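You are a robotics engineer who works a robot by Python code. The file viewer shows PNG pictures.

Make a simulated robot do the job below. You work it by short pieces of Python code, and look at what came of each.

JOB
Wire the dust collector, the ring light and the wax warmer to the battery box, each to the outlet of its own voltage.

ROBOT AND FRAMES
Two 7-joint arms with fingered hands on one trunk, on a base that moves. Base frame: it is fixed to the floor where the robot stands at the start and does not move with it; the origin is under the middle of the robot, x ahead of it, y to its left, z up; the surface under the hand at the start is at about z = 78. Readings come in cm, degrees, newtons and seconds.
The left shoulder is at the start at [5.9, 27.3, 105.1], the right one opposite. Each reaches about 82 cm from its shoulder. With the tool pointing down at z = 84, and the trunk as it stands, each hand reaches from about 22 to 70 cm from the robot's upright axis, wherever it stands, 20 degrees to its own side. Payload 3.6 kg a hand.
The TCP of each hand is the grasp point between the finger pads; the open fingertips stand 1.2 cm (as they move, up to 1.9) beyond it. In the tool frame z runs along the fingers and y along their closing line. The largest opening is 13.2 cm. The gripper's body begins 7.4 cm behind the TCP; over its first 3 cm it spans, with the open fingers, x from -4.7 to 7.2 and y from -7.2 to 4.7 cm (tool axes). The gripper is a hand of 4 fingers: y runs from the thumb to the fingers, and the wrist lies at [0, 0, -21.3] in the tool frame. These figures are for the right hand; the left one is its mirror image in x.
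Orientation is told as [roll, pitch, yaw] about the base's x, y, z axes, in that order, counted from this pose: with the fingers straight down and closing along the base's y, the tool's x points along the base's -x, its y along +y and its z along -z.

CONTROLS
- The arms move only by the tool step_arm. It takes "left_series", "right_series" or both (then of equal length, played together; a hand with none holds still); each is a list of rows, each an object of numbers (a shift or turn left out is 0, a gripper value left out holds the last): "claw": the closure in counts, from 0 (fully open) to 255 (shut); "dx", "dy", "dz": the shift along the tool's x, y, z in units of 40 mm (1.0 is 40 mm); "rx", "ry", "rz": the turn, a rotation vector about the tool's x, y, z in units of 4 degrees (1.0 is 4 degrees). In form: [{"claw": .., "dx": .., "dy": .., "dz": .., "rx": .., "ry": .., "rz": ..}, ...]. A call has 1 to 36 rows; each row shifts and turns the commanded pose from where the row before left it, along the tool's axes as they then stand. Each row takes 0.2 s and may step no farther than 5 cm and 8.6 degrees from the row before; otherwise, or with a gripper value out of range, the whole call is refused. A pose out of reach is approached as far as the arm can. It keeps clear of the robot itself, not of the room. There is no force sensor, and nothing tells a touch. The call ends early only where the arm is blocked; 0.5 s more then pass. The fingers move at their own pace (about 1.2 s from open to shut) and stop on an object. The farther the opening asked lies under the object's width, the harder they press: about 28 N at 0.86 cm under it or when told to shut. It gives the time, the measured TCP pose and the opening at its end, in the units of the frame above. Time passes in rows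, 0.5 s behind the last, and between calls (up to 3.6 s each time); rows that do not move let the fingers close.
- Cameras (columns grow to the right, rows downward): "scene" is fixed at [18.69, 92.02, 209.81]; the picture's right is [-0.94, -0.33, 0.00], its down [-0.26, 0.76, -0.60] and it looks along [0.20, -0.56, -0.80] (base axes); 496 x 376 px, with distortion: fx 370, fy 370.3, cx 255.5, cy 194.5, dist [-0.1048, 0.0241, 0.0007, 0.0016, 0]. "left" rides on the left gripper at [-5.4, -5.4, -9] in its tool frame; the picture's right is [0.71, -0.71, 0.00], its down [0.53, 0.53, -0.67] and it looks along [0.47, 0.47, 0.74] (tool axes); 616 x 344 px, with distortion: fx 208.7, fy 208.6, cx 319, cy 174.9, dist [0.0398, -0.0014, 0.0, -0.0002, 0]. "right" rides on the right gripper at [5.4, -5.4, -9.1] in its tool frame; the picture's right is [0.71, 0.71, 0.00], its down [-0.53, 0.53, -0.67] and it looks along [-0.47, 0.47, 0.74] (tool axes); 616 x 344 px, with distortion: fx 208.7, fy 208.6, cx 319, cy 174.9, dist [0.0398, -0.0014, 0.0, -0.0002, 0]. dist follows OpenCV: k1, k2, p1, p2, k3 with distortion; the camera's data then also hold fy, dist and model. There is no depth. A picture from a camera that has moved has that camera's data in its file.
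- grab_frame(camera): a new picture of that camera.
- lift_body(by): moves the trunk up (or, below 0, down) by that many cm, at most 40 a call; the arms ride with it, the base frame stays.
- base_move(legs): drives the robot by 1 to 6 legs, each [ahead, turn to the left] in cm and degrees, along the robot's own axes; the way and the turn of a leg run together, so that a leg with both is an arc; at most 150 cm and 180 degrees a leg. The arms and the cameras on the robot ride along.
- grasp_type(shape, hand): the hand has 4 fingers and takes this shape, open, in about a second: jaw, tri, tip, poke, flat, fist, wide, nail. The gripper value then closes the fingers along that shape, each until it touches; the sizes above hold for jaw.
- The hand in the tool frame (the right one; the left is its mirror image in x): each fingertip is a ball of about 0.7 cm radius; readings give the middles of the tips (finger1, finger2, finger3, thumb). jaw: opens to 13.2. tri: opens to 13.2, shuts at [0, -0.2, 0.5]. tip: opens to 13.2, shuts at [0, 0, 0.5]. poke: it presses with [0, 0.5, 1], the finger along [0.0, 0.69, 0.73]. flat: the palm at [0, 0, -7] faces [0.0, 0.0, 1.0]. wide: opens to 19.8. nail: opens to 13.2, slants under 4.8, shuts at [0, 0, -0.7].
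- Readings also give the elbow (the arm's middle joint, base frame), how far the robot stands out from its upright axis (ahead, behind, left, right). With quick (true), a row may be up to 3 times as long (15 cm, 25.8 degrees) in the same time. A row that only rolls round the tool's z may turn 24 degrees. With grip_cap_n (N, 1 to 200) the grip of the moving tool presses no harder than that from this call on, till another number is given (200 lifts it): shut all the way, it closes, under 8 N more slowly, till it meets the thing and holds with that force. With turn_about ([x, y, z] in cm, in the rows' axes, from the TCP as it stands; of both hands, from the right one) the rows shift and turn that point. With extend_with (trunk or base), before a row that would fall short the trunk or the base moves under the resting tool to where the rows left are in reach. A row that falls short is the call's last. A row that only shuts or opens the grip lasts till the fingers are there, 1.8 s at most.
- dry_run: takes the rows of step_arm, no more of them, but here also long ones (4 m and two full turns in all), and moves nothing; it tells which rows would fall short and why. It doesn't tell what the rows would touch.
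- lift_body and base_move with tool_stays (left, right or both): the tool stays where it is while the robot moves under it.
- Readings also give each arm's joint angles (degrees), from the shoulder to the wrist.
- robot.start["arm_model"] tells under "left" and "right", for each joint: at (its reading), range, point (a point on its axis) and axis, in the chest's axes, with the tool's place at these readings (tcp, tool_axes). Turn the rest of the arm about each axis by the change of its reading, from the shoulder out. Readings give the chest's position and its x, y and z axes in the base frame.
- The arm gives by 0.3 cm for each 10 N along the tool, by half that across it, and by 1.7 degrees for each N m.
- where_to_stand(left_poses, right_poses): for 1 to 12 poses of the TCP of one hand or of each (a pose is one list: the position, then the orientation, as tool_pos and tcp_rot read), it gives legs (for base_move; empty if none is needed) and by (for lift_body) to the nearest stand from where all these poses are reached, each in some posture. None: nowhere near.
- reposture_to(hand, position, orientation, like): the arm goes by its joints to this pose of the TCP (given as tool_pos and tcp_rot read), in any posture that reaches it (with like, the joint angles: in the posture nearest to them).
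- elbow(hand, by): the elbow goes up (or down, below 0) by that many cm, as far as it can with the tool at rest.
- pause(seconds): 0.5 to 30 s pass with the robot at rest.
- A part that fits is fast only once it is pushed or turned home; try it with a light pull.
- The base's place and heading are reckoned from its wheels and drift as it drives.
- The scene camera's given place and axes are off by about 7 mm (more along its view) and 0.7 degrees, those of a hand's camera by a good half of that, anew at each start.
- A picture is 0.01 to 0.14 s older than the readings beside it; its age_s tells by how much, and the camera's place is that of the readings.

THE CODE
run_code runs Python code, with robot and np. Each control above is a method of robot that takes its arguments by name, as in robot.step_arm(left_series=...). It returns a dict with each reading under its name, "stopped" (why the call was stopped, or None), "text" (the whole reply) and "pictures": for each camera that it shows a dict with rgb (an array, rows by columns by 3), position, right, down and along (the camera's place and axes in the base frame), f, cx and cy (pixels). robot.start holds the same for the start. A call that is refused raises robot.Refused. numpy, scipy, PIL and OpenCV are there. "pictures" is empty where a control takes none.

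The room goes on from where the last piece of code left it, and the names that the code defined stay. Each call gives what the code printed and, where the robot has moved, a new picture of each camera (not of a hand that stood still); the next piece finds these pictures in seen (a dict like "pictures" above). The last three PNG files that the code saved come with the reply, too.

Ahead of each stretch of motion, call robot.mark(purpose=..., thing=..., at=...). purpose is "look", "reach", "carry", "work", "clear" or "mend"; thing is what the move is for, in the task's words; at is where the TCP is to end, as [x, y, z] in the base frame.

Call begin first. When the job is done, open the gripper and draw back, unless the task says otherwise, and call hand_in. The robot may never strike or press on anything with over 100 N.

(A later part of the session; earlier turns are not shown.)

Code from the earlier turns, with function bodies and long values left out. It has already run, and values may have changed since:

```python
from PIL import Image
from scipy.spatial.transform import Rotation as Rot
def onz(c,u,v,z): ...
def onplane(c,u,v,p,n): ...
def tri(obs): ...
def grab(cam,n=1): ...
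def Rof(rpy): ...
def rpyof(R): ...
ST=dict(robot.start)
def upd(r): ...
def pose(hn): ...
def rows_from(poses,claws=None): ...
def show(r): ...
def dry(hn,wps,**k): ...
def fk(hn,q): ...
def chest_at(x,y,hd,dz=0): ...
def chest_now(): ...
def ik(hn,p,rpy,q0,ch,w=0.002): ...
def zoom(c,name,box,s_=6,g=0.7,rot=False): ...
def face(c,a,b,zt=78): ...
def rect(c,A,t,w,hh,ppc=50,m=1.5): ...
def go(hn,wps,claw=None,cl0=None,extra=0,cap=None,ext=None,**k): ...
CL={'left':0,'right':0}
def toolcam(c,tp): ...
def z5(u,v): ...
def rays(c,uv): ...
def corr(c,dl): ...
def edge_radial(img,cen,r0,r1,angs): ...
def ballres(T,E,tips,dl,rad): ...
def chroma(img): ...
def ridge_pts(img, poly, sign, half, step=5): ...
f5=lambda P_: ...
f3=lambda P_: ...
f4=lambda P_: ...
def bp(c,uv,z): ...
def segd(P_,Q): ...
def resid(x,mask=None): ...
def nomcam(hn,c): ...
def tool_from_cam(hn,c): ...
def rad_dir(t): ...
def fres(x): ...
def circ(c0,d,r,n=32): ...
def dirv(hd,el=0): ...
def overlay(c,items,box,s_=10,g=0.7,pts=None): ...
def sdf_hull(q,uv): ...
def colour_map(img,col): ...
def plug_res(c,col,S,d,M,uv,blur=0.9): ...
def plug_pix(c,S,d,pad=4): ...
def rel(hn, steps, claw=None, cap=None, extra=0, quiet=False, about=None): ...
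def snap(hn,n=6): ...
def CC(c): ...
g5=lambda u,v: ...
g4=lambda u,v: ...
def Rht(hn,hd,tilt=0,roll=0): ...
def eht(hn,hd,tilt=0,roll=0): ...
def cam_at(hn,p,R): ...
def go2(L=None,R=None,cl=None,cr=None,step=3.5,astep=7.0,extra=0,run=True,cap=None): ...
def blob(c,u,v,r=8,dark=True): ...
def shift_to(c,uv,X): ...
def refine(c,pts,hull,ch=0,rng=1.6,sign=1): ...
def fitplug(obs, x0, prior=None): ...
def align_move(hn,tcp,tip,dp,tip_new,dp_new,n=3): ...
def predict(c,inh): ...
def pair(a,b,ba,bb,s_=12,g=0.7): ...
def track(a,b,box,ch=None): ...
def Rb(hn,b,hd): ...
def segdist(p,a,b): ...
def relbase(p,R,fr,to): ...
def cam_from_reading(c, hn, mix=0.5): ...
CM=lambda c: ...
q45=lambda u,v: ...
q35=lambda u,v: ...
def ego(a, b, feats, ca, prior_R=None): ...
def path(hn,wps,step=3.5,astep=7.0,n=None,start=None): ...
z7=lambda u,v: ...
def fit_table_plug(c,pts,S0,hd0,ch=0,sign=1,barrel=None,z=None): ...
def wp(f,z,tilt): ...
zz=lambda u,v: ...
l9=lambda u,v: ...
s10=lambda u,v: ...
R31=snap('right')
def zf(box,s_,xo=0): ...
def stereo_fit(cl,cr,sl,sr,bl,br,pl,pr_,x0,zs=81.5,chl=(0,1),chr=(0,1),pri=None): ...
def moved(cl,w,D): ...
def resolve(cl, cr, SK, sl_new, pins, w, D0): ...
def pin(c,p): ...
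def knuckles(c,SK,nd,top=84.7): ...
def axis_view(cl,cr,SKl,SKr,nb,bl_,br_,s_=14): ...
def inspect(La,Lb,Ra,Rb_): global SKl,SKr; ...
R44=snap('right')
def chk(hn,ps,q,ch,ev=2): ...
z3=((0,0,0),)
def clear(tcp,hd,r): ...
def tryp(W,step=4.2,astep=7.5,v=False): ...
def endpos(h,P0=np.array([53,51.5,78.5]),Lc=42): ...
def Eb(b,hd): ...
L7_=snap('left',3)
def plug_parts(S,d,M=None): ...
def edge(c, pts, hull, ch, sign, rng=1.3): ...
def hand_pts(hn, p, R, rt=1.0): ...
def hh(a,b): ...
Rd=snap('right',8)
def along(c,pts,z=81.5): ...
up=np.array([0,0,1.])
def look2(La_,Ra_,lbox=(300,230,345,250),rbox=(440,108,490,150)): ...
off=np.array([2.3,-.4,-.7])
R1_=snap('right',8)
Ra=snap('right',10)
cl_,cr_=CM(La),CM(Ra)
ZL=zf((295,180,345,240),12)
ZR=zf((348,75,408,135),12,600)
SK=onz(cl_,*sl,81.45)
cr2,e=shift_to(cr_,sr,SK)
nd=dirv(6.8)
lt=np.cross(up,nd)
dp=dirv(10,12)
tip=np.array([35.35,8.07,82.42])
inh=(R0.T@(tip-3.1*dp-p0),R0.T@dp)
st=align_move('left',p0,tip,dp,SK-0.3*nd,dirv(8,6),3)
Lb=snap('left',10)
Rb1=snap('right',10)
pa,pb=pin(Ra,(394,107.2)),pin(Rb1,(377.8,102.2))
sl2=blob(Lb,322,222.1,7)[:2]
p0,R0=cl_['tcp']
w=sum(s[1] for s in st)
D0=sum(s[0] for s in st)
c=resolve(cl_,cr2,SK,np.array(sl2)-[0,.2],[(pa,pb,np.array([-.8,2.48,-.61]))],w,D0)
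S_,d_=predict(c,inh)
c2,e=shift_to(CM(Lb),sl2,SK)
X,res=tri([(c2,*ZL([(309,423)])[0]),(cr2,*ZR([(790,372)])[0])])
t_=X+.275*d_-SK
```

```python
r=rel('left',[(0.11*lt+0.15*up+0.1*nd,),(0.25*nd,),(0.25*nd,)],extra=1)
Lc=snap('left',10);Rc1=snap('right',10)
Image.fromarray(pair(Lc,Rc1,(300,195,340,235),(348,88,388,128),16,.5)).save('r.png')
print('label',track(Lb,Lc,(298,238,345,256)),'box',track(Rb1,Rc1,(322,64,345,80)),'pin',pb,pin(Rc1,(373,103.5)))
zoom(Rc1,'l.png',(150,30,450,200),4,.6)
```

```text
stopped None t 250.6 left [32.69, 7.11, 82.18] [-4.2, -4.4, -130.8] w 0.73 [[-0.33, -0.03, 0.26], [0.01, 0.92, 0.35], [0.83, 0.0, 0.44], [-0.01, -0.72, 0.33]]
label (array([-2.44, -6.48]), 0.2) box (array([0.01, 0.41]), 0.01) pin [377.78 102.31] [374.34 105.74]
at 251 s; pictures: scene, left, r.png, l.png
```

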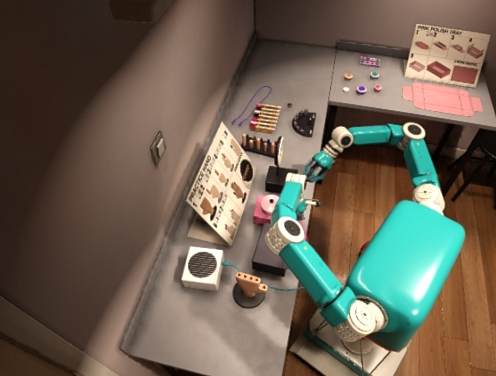

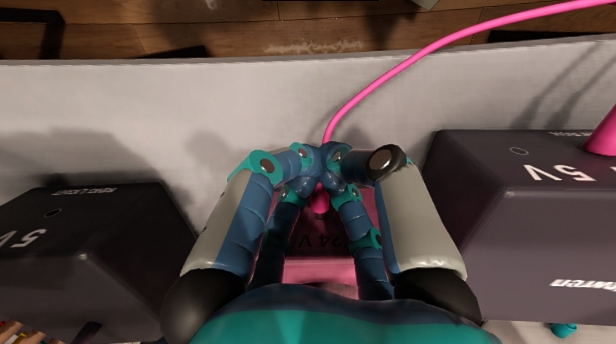

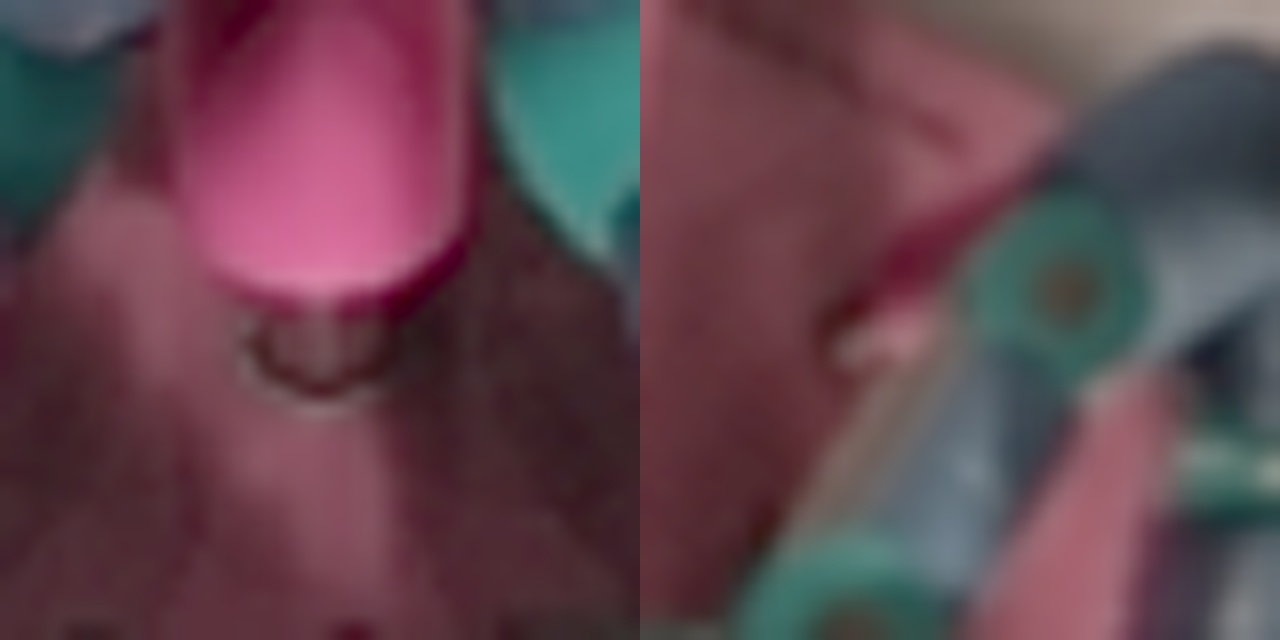

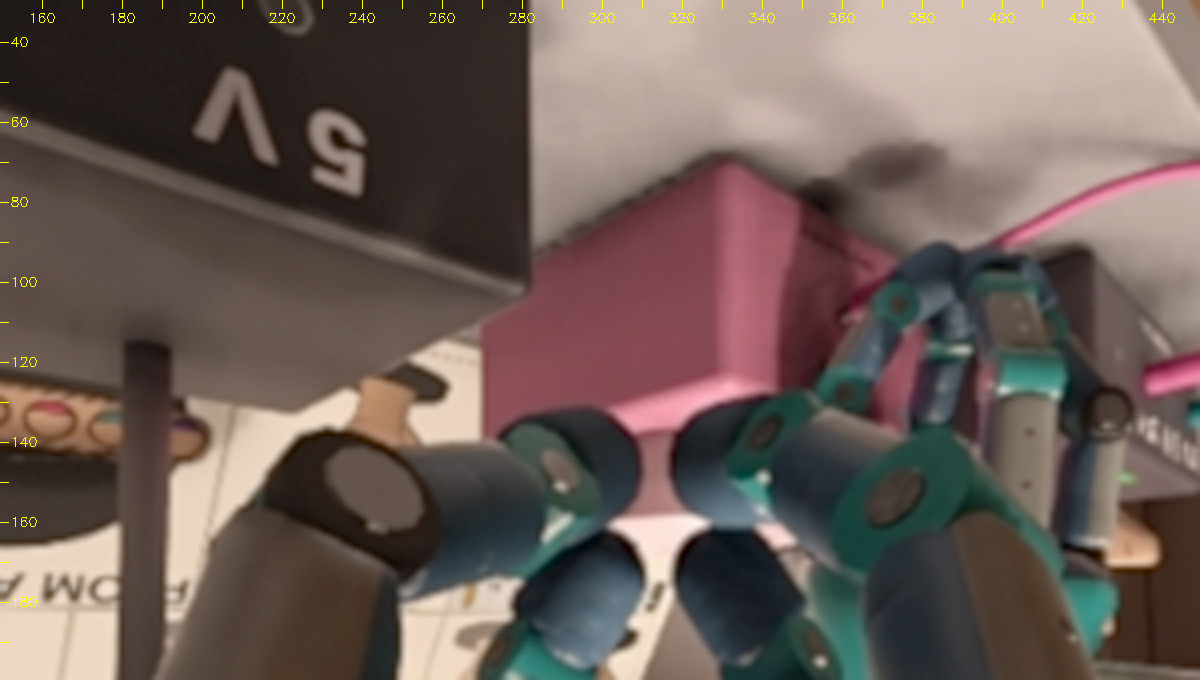

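```python
def ring_(C,r,z,n=40): a=np.linspace(0,2*np.pi,n);return np.c_[C[0]+r*np.cos(a),C[1]+r*np.sin(a),np.full(n,z)]
C=(44.2,8.4)
items=[ring_(C,4.3,84.7),ring_(C,4.3,88.5),ring_(C,.8,90)]
print([ (k,globals()[k]['read'][0]) for k in ['R31','R32','R35','R44','Rd','Rb1']])
Image.fromarray(np.vstack([overlay(CM(Rd),[],(0,0,300,300),2,.6,pts=items),overlay(CM(R44),[],(0,0,300,300),2,.6,pts=items)])).save('r.png')
Image.fromarray(np.hstack([overlay(CM(L7_),[],(250,60,320,130),8,.6,pts=items),overlay(CM(R31),[],(100,80,240,220),4,.6,pts=items)])).save('l.png')
```

```text
[('R31', array([24.59, 14.33, 91.32])), ('R32', array([24.59, 14.33, 91.32])), ('R35', array([24.52, 14.54, 91.35])), ('R44', array([36.45, 21.9 , 86.45])), ('Rd', array([38.89, 18.02, 86.28])), ('Rb1', array([32.26, -7.61, 90.62]))]
at 251 s; pictures: r.png, l.png
```

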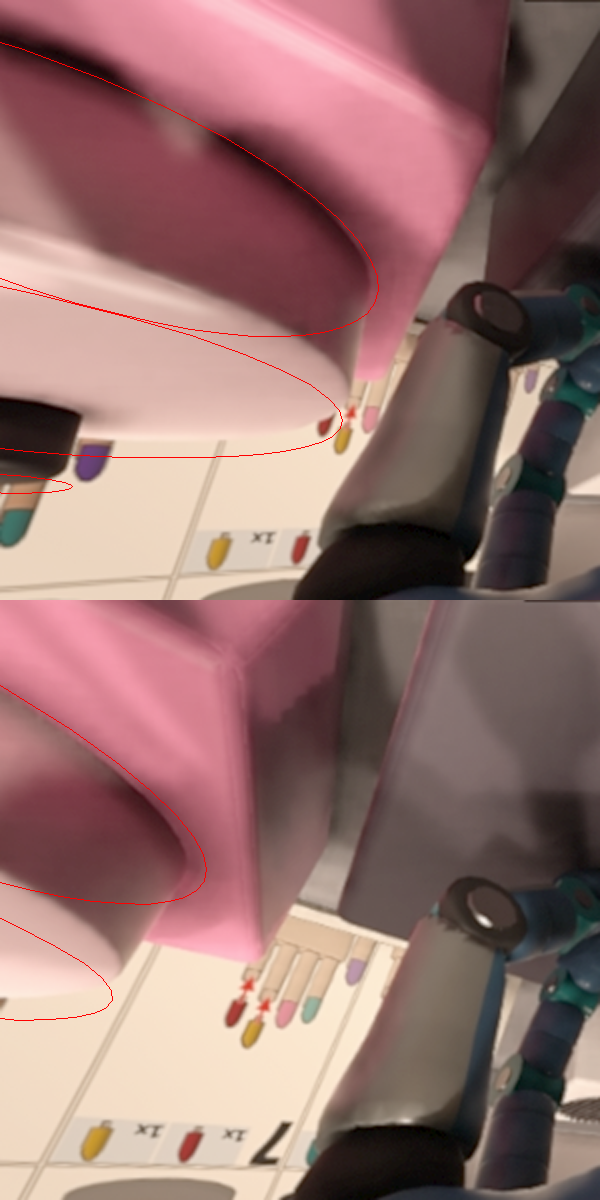

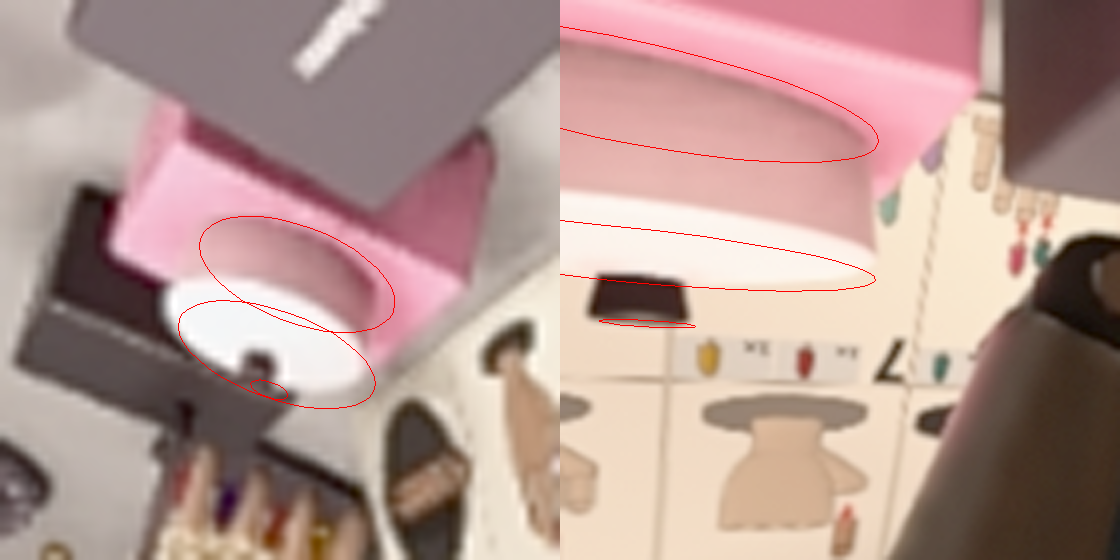

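```python
cR=CM(R1_);zoom(R1_,'r.png',(40,90,260,344),4,.5)
Z=zf((100,0,420,180),4);pole=onz(cR,*Z([(346,466)])[0],84.7);print(pole)
nr=dirv(8)
print([onplane(cR,u,v,pole,nr) for u,v in[(187,215),(68,320),(75,290),(110,247),(160,222)]])
cl7=CM(L7_);zoom(L7_,'l.png',(235,90,325,170),10,.6)
```

```text
[47.74 -8.58 84.7 ]
[array([47.7 , -8.31, 94.34]), array([ 48.63, -14.91, 100.81]), array([ 48.6 , -14.73,  98.9 ]), array([ 48.39, -13.21,  96.27]), array([ 47.98, -10.29,  94.75])]
at 251 s; pictures: r.png, l.png
```

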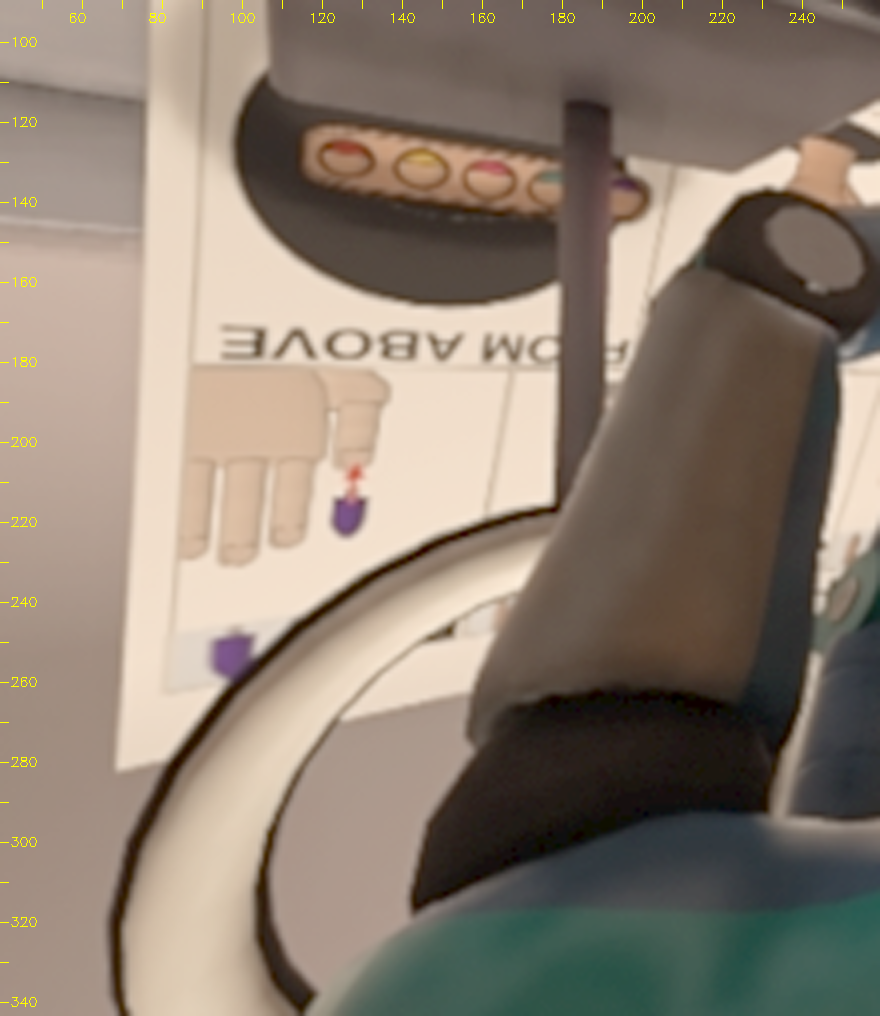

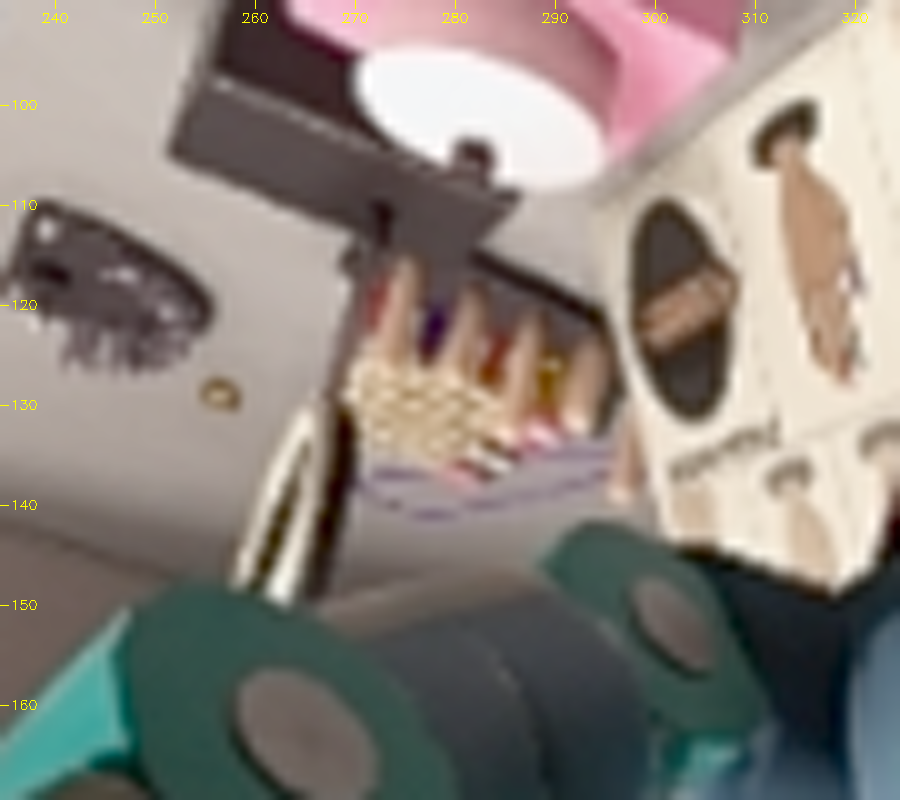

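```python
RING=[(np.array([46.6,-8.7,100.6])+5.7*(np.cos(a)*dirv(98)+np.sin(a)*up),1.0) for a in np.linspace(0,2*np.pi,36)]+[(np.array([47.2,-8.7,z]),.5) for z in range(85,95)]
KNOB=[(np.array([44.1,8.3,z]),.85) for z in(88.8,89.2)]
pl_,Rl_=pose('left');HL=hand_pts('left',pl_+0.8*nd,Rl_)
qr=np.array(ST['right_joint angles']);ch=chest_now()
for P_,b_,hd in(((45.7,6.4,89.6),(-.1,-.25,1),42),((45.7,6.4,89.6),(-.05,-.2,1),42),((45.7,6.4,89.6),(-.15,-.3,1),42),((45.7,6.4,89.6),(-.2,-.4,1),42),((42.5,6.4,89.6),(0,-.35,1),42)):
    R_=Rb('right',b_,hd);H=hand_pts('right',np.array(P_),R_);print(P_,b_,hh(HL,H),hh(RING,H),hh(KNOB,H),ik('right',P_,rpyof(R_),qr,ch))
```

```text
(45.7, 6.4, 89.6) (-0.1, -0.25, 1) (np.float64(0.73), 22, 20) (np.float64(1.31), 0, 20) (np.float64(0.31), 1, 0) (array([ 99.84,  24.73, -71.54,  52.73, 103.09, -83.46, -57.77]), 0.0, array([ 17.23, -10.24, 107.36]))
(45.7, 6.4, 89.6) (-0.05, -0.2, 1) (np.float64(0.99), 22, 20) (np.float64(1.73), 0, 20) (np.float64(0.32), 1, 0) (array([101.46,  21.2 , -72.34,  46.56, 102.94, -87.48, -59.78]), 0.0, array([ 17.8 ,  -8.2 , 107.65]))
(45.7, 6.4, 89.6) (-0.15, -0.3, 1) (np.float64(0.46), 22, 21) (np.float64(0.93), 2, 21) (np.float64(0.29), 1, 0) (array([ 98.22,  27.73, -70.69,  57.89, 102.96, -79.61, -56.29]), 0.0, array([ 16.64, -11.99, 106.98]))
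(45.7, 6.4, 89.6) (-0.2, -0.4, 1) (np.float64(0.72), 22, 21) (np.float64(0.05), 1, 21) (np.float64(0.26), 1, 0) (array([ 95.6 ,  30.82, -68.86,  62.1 , 104.12, -75.26, -56.43]), 0.0, array([ 15.89, -13.9 , 106.11]))
(42.5, 6.4, 89.6) (0, -0.35, 1) (np.float64(-1.29), 20, 2) (np.float64(0.82), 2, 21) (np.float64(0.24), 1, 5) (array([ 97.16,  28.86, -69.42,  58.75, 108.46, -85.97, -56.1 ]), 0.0, array([ 16.38, -12.71, 106.64]))
at 251 s; pictures: none, as the robot has not moved
```

```python
def draw_sph(c,sph,box,s_,g=.6):
    items=[]
    for q,ra in sph:
        v=q-c['position'];v/=np.linalg.norm(v);items.append(np.vstack([circ(q,v,ra),circ(q,v,ra)[:1]]))
    return overlay(c,[],box,s_,g,pts=items)
sc=grab('scene',8);scc=dict(sc);scc['position']=np.array(sc['position'])+off
Image.fromarray(draw_sph(scc,hand_pts('left',*pose('left'))[20:]+hand_pts('right',*pose('right'))[20:]+RING[::3],(255,115,375,235),9)).save('s.png')
zoom(Rc1,'r.png',(360,60,616,344),4,.6)
Image.fromarray(draw_sph(CM(L7_),hand_pts('right',np.array([25.83,6.77,90.97]),Rof([35.3,-29.9,-7]))[15:],(120,50,260,170),7)).save('l.png')
```

```text
at 253 s; pictures: s.png, r.png, l.png
```

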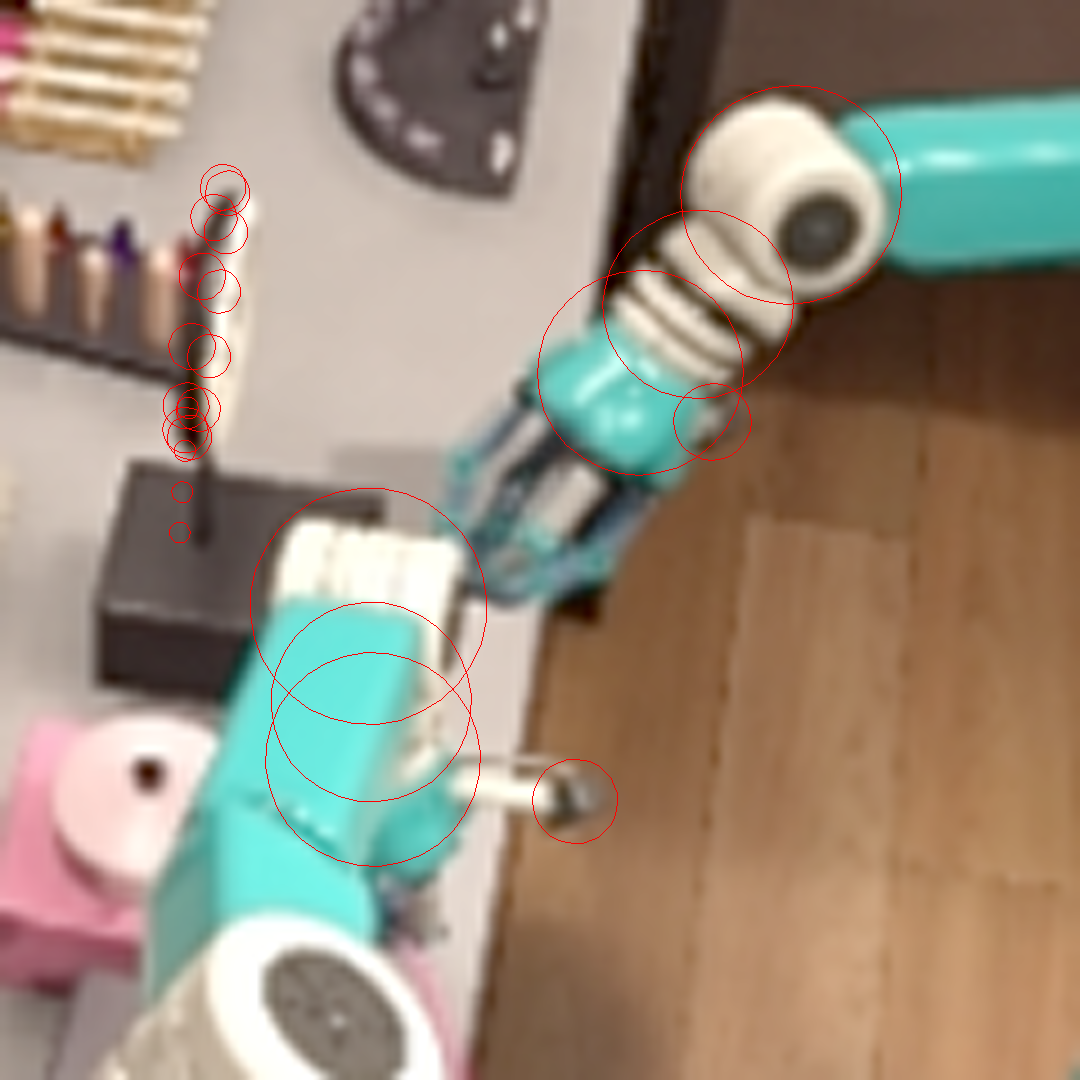

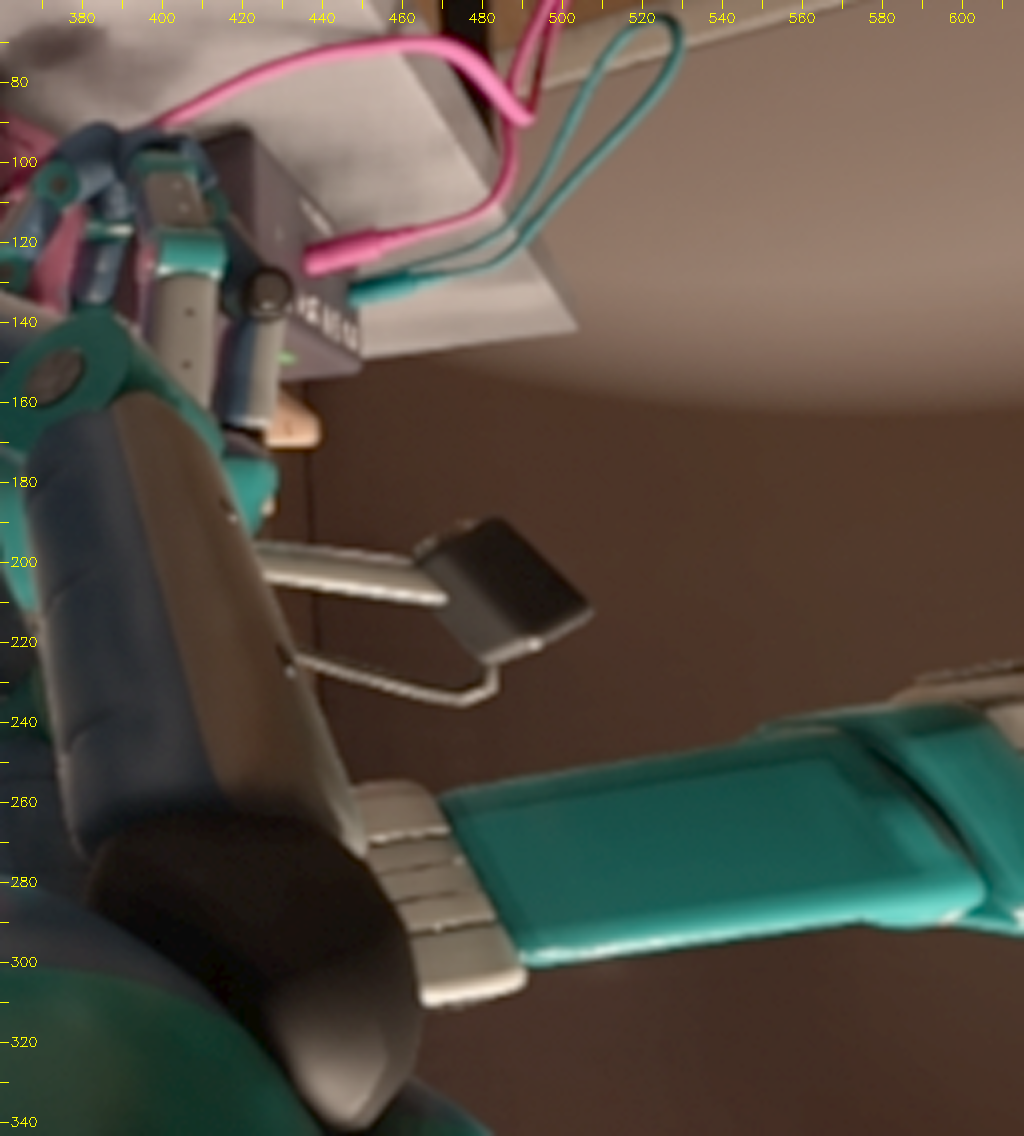

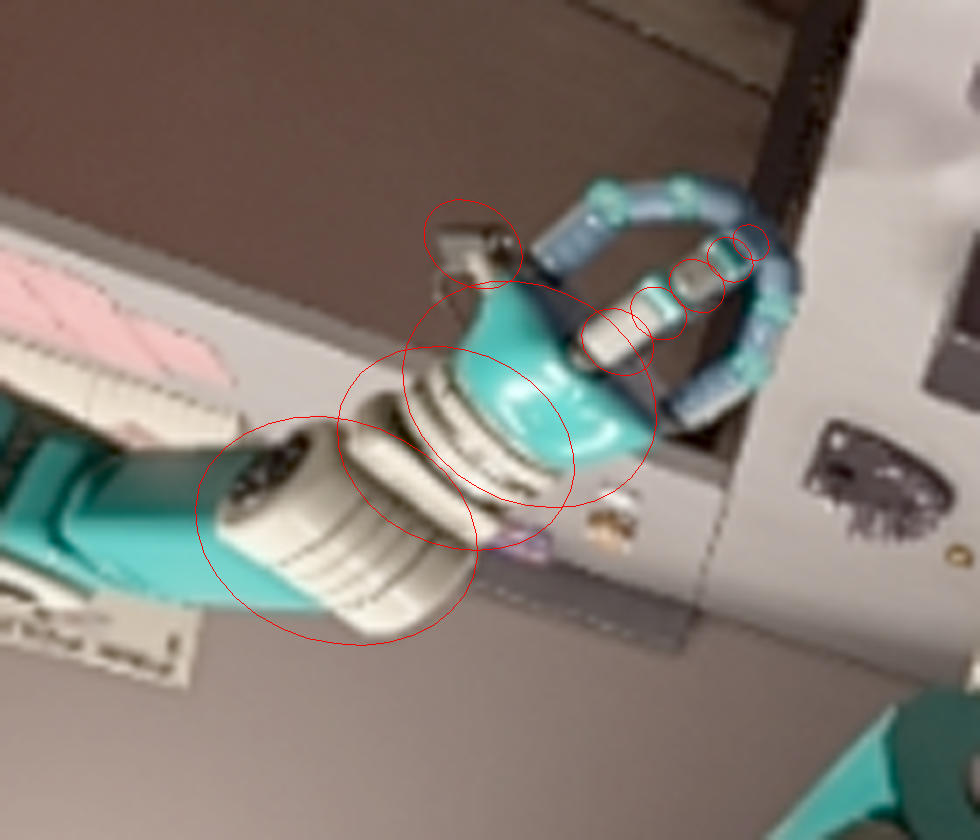

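```python
def hand_pts(hn,p,R,rt=1.0):
    sx=-1 if hn=='left' else 1;o=[]
    for t in([1,0,0],[0,1,0],[-1,0,0],[0,-1,0]):
        t=np.array(t,float)
        for rr,zz,ra in((rt,.4,.7),(2.3+(rt-1)*.8,-1,.9),(3.85+(rt-1)*.4,-3.2,1.1),(3.6,-5.3,1.1),(3.3,-7.5,1.3)): o.append((p+R@(t*rr+[0,0,zz]),ra))
    for zz,ra in((-9.5,4.0),(-13,3.1),(-16.3,3.5),(-21.3,4.6)): o.append((p+R@np.array([0,0,zz]),ra))
    o.append((p+R@np.array([6.0*sx,-6.0,-10.4]),1.9));return o
RING=[(np.array([x_,-8.7,100.6])+5.7*(np.cos(a)*dirv(98)+np.sin(a)*up),1.0) for x_ in(45.6,46.8) for a in np.linspace(0,2*np.pi,36)]+[(np.array([46.8,-8.7,z]),.8) for z in range(85,95)]
LID=[(np.array([44.1,8.3,84.2]),4.3)]
pl_,Rl_=pose('left');S_=pl_+Rl_@inh[0];d_=Rl_@inh[1];wroll=-15*d_;Rw=Rot.from_rotvec(wroll,degrees=True).as_matrix();pl2=S_+Rw@(pl_-S_);print(pl2-pl_,d_)
HL=hand_pts('left',pl2,Rw@Rl_)
EB=rpyof(Rb('right',(-.08,-.12,1),42))
WR=[((35.5,-3.5,94),eht('right',48,32)),((41.3,3.2,94.5),eht('right',44,16)),((45.4,6.3,92.5),EB),((45.7,6.4,90.4),EB)]
for p,R in path('right',WR,step=2.5):
    H=hand_pts('right',p,R);print(p,hh(HL,H),hh(RING,H),hh(KNOB,H))
print(ik('right',WR[-1][0],EB,qr,ch));go2(R=WR,run=False)
```

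```text
[-0.03  0.31 -0.09] [0.99 0.13 0.11]
[32.34 -7.61 90.54] (np.float64(11.3), 13, 6) (np.float64(9.2), 27, 12) (np.float64(17.5), 1, 5)
[32.89 -6.85 91.46] (np.float64(10.62), 20, 6) (np.float64(8.46), 28, 12) (np.float64(16.65), 1, 5)
[34.   -5.39 92.99] (np.float64(9.27), 20, 6) (np.float64(7.02), 30, 12) (np.float64(15.08), 1, 5)
[35.35 -3.69 93.96] (np.float64(7.86), 20, 6) (np.float64(5.18), 32, 12) (np.float64(13.24), 1, 5)
[36.83 -1.83 94.21] (np.float64(6.43), 20, 6) (np.float64(3.34), 33, 12) (np.float64(11.07), 1, 5)
[38.33  0.02 94.38] (np.float64(4.9), 22, 7) (np.float64(2.33), 34, 12) (np.float64(8.96), 1, 5)
[39.91  1.81 94.47] (np.float64(4.02), 22, 7) (np.float64(2.34), 0, 13) (np.float64(6.97), 1, 5)
[41.62  3.48 94.48] (np.float64(3.8), 23, 9) (np.float64(2.27), 1, 20) (np.float64(5.22), 1, 5)
[43.43  4.95 94.  ] (np.float64(3.75), 23, 20) (np.float64(2.09), 0, 19) (np.float64(3.59), 1, 5)
[45.15  6.17 92.9 ] (np.float64(4.28), 23, 20) (np.float64(2.81), 0, 19) (np.float64(2.22), 1, 5)
[45.65  6.39 91.23] (np.float64(4.34), 20, 2) (np.float64(3.23), 34, 19) (np.float64(0.92), 1, 0)
[45.7  6.4 90.4] (np.float64(4.16), 20, 2) (np.float64(3.37), 0, 20) (np.float64(0.49), 1, 0)
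(array([103.31,  21.35, -73.93,  49.1 , 100.39, -87.66, -56.95]), 0.0, array([ 17.74,  -7.93, 108.61]))
9 DRY: right hand would fall short: row 6, 7, 8, 9 (row 6: the arm would meet the other arm; short by 2.2 cm and 4.0 degrees; another posture of the arm reaches the last pose; with extend_with the robot looks for a place from which the rows are in reach)
right fingertips at the last pose, as now bent (base frame): [[44.5, 6.5, 89.8], [45.8, 7.6, 90.0], [46.9, 6.3, 90.1], [45.6, 5.2, 89.8]]
at 255 s; pictures: scene
```

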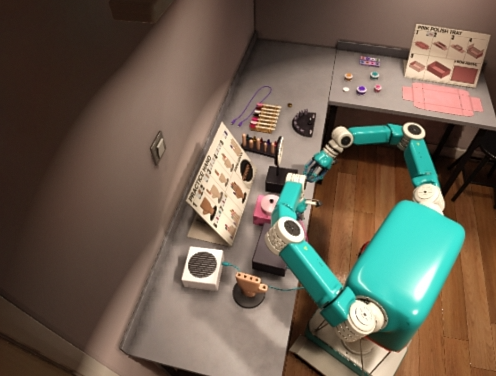

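```python
ps=path('right',WR,step=2.8);n=len(ps)-1
fr=np.minimum(1,np.cumsum([0,.2,.3,.3,.2]+[0]*(n-4)))
pl_,Rl_=pose('left');PL=[]
for f in fr:
    Rw=Rot.from_rotvec(wroll*f,degrees=True).as_matrix();PL.append((S_+Rw@(pl_-S_),Rw@Rl_))
kw=dict(left_series=rows_from(PL),right_series=rows_from(ps,[240]*(n+1)))
print(n,robot.dry_run(**kw)['text'])
```

```text
10 every row is in reach
left fingertips at the last pose, as now bent (base frame): [[32.6, 7.2, 81.9], [33.4, 6.8, 81.7], [33.3, 7.9, 81.4], [32.3, 7.9, 81.6]]
right fingertips at the last pose, as now bent (base frame): [[44.5, 6.5, 89.8], [45.8, 7.6, 90.0], [46.9, 6.3, 90.1], [45.6, 5.2, 89.8]]
at 257 s; pictures: scene
```

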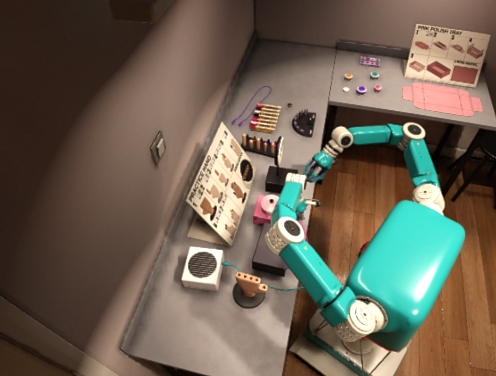

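```python
robot.mark(purpose='reach',thing='wax warmer (steady it)',at=[45.7,6.4,89.6])
r=upd(robot.step_arm(**kw));CL['right']=240;show(r)
Ld=snap('left',8);Rd=snap('right',8)
Image.fromarray(pair(Lc,Ld,(290,190,350,270),(290,190,350,270),9,.5)).save('l.png')
Image.fromarray(overlay(CM(Rd),[],(200,40,480,260),4,.6,pts=[ring_((44.1,8.3),4.3,88),ring_((44.1,8.3),.8,89.9)])).save('r.png')
```

```text
stopped None t 259.6
left [32.71, 7.5, 82.04] [7.3, -14.1, -134.3] w 0.7 q [110.7, 26.2, -99.4, 86.4, 113.9, -52.1, 49.7] el [33.99, 40.07, 112.78]
right [45.7, 6.35, 90.54] [7.4, -4.1, -3.2] w 0.74 q [102.5, 21.4, -73.1, 49.7, 99.6, -87.7, -56.6] el [17.7, -8.4, 108.68]
at 260 s; pictures: scene, right, left, l.png, r.png
```

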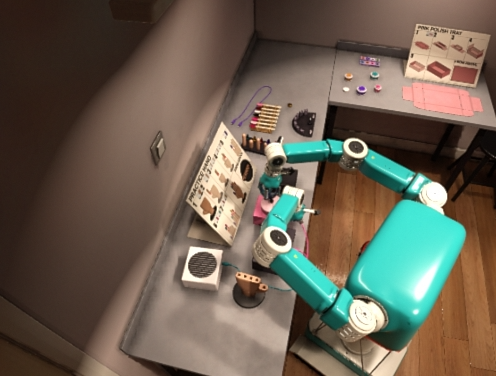

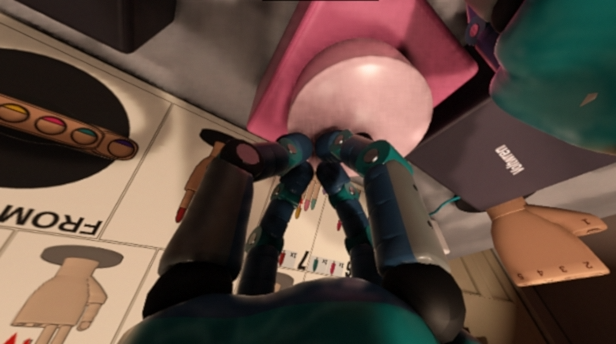

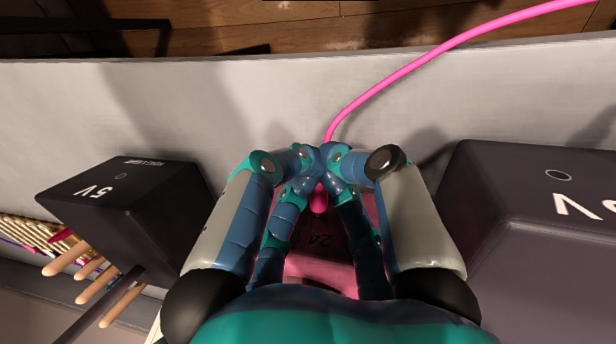

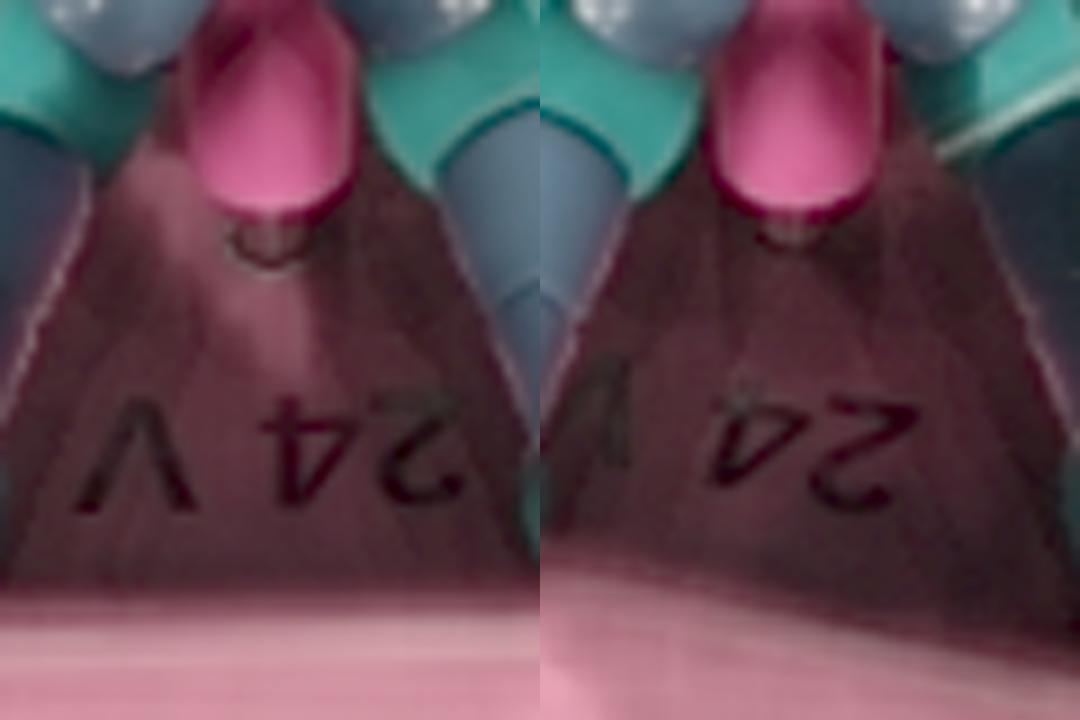

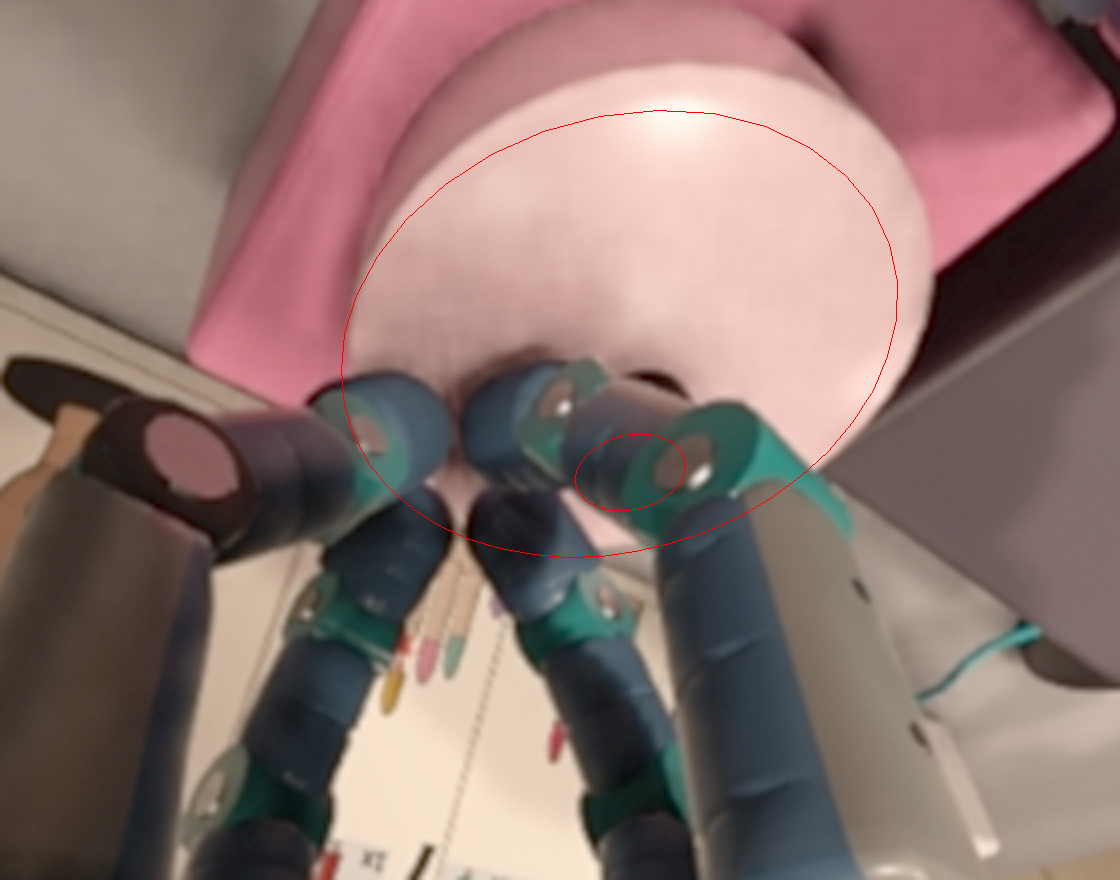

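```python
r=rel('right',[((-.1,.05,-.9),),((0,0,-.5),),((0,0,-.35),)])
Le=snap('left',8);Re=snap('right',8);print(CM(Re)['tcp'][0],track(Ld,Le,(305,232,335,250)))
zoom(Re,'r.png',(260,0,540,200),4,.6)
```

```text
stopped None t 262.9 right [45.56, 6.38, 89.9] [7.5, -4.7, -3.5] w 0.83 [[0.7, -0.09, 0.45], [-0.02, 1.18, 0.48], [-1.05, -0.07, 0.53], [0.02, -1.0, 0.45]]
[45.59  6.28 89.89] (array([-0.44, -0.2 ]), 0.05)
at 263 s; pictures: scene, right, r.png
```

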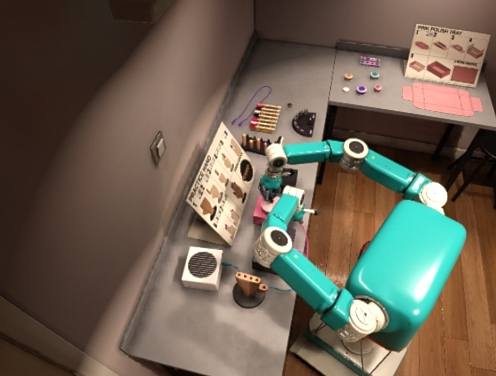

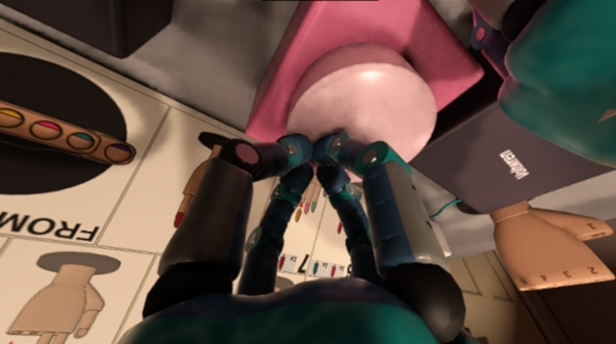

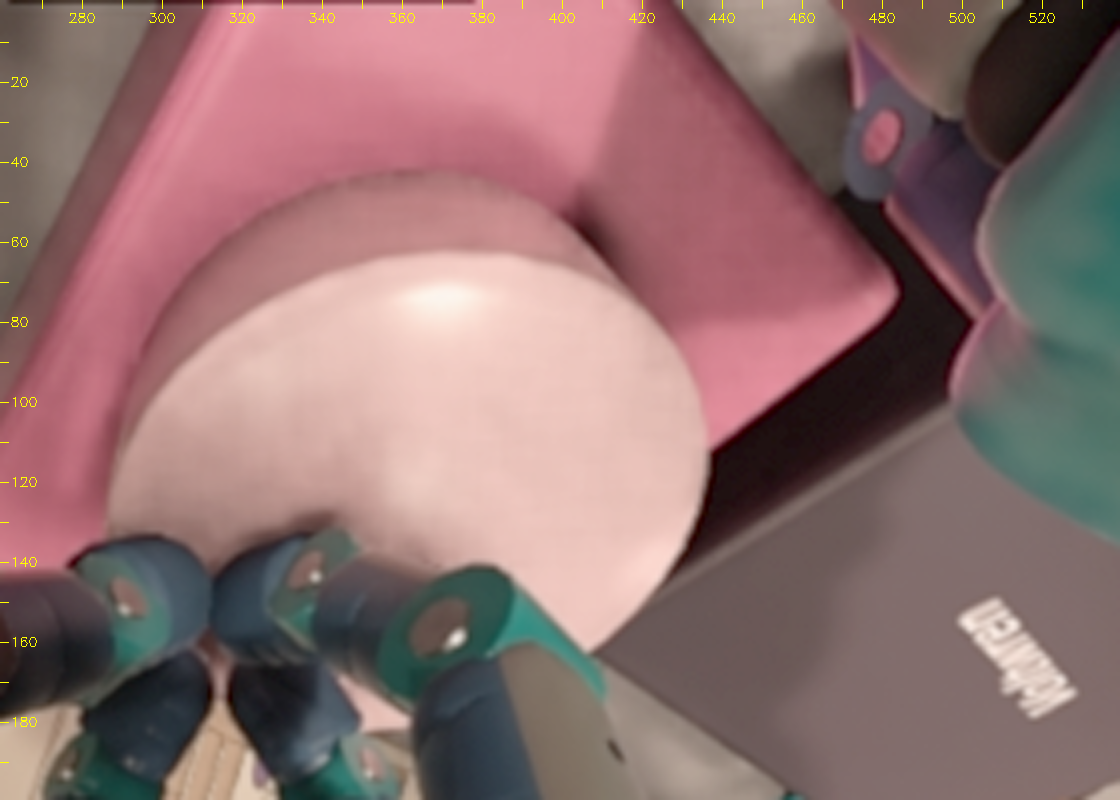

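```python
robot.mark(purpose='work',thing='pink plug into the wax warmer',at=[33.4,7.6,82.2])
def rows_rel(hn,steps):
    p,R=pose(hn);ps=[(p,R)]
    for st in steps:
        w=np.array(st[1],float) if len(st)>1 else np.zeros(3);p=p+np.array(st[0],float);R=Rot.from_rotvec(w,degrees=True).as_matrix()@R;ps.append((p,R))
    return rows_from(ps)
r=upd(robot.step_arm(left_series=rows_rel('left',[(0.25*nd+0.1*up,),(0.3*nd+0.07*up,-2*lt),(0.3*nd+0.05*up,-2*lt+1*up)]),right_series=rows_rel('right',[(0.4*up,),z3,z3])));show(r)
Lf=snap('left',8);Rf=snap('right',8);print(CM(Le)['tcp'][0],CM(Lf)['tcp'][0],track(Le,Lf,(305,232,335,250)),track(Re,Rf,(455,55,490,100)))
Image.fromarray(pair(Le,Lf,(290,180,350,270),(290,180,350,270),9,.5)).save('l.png')
zoom(Rf,'r.png',(400,0,540,110),8,.6)
```

```text
stopped None t 264.3
left [32.94, 7.48, 82.24] [9.3, -11.4, -134.1] w 0.69 q [112.7, 25.7, -101.1, 87.5, 111.2, -51.3, 53.2] el [33.75, 40.11, 113.64]
right [45.58, 6.38, 89.94] [7.5, -4.6, -3.4] w 0.74 q [101.6, 21.6, -72.8, 50.5, 98.8, -86.9, -56.3] el [17.7, -8.21, 108.51]
[32.75  7.48 82.12] [32.98  7.49 82.28] (array([ 1.39, -6.8 ]), 0.15) (array([ 0.08, -1.15]), 0.02)
at 265 s; pictures: scene, l.png, r.png
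```

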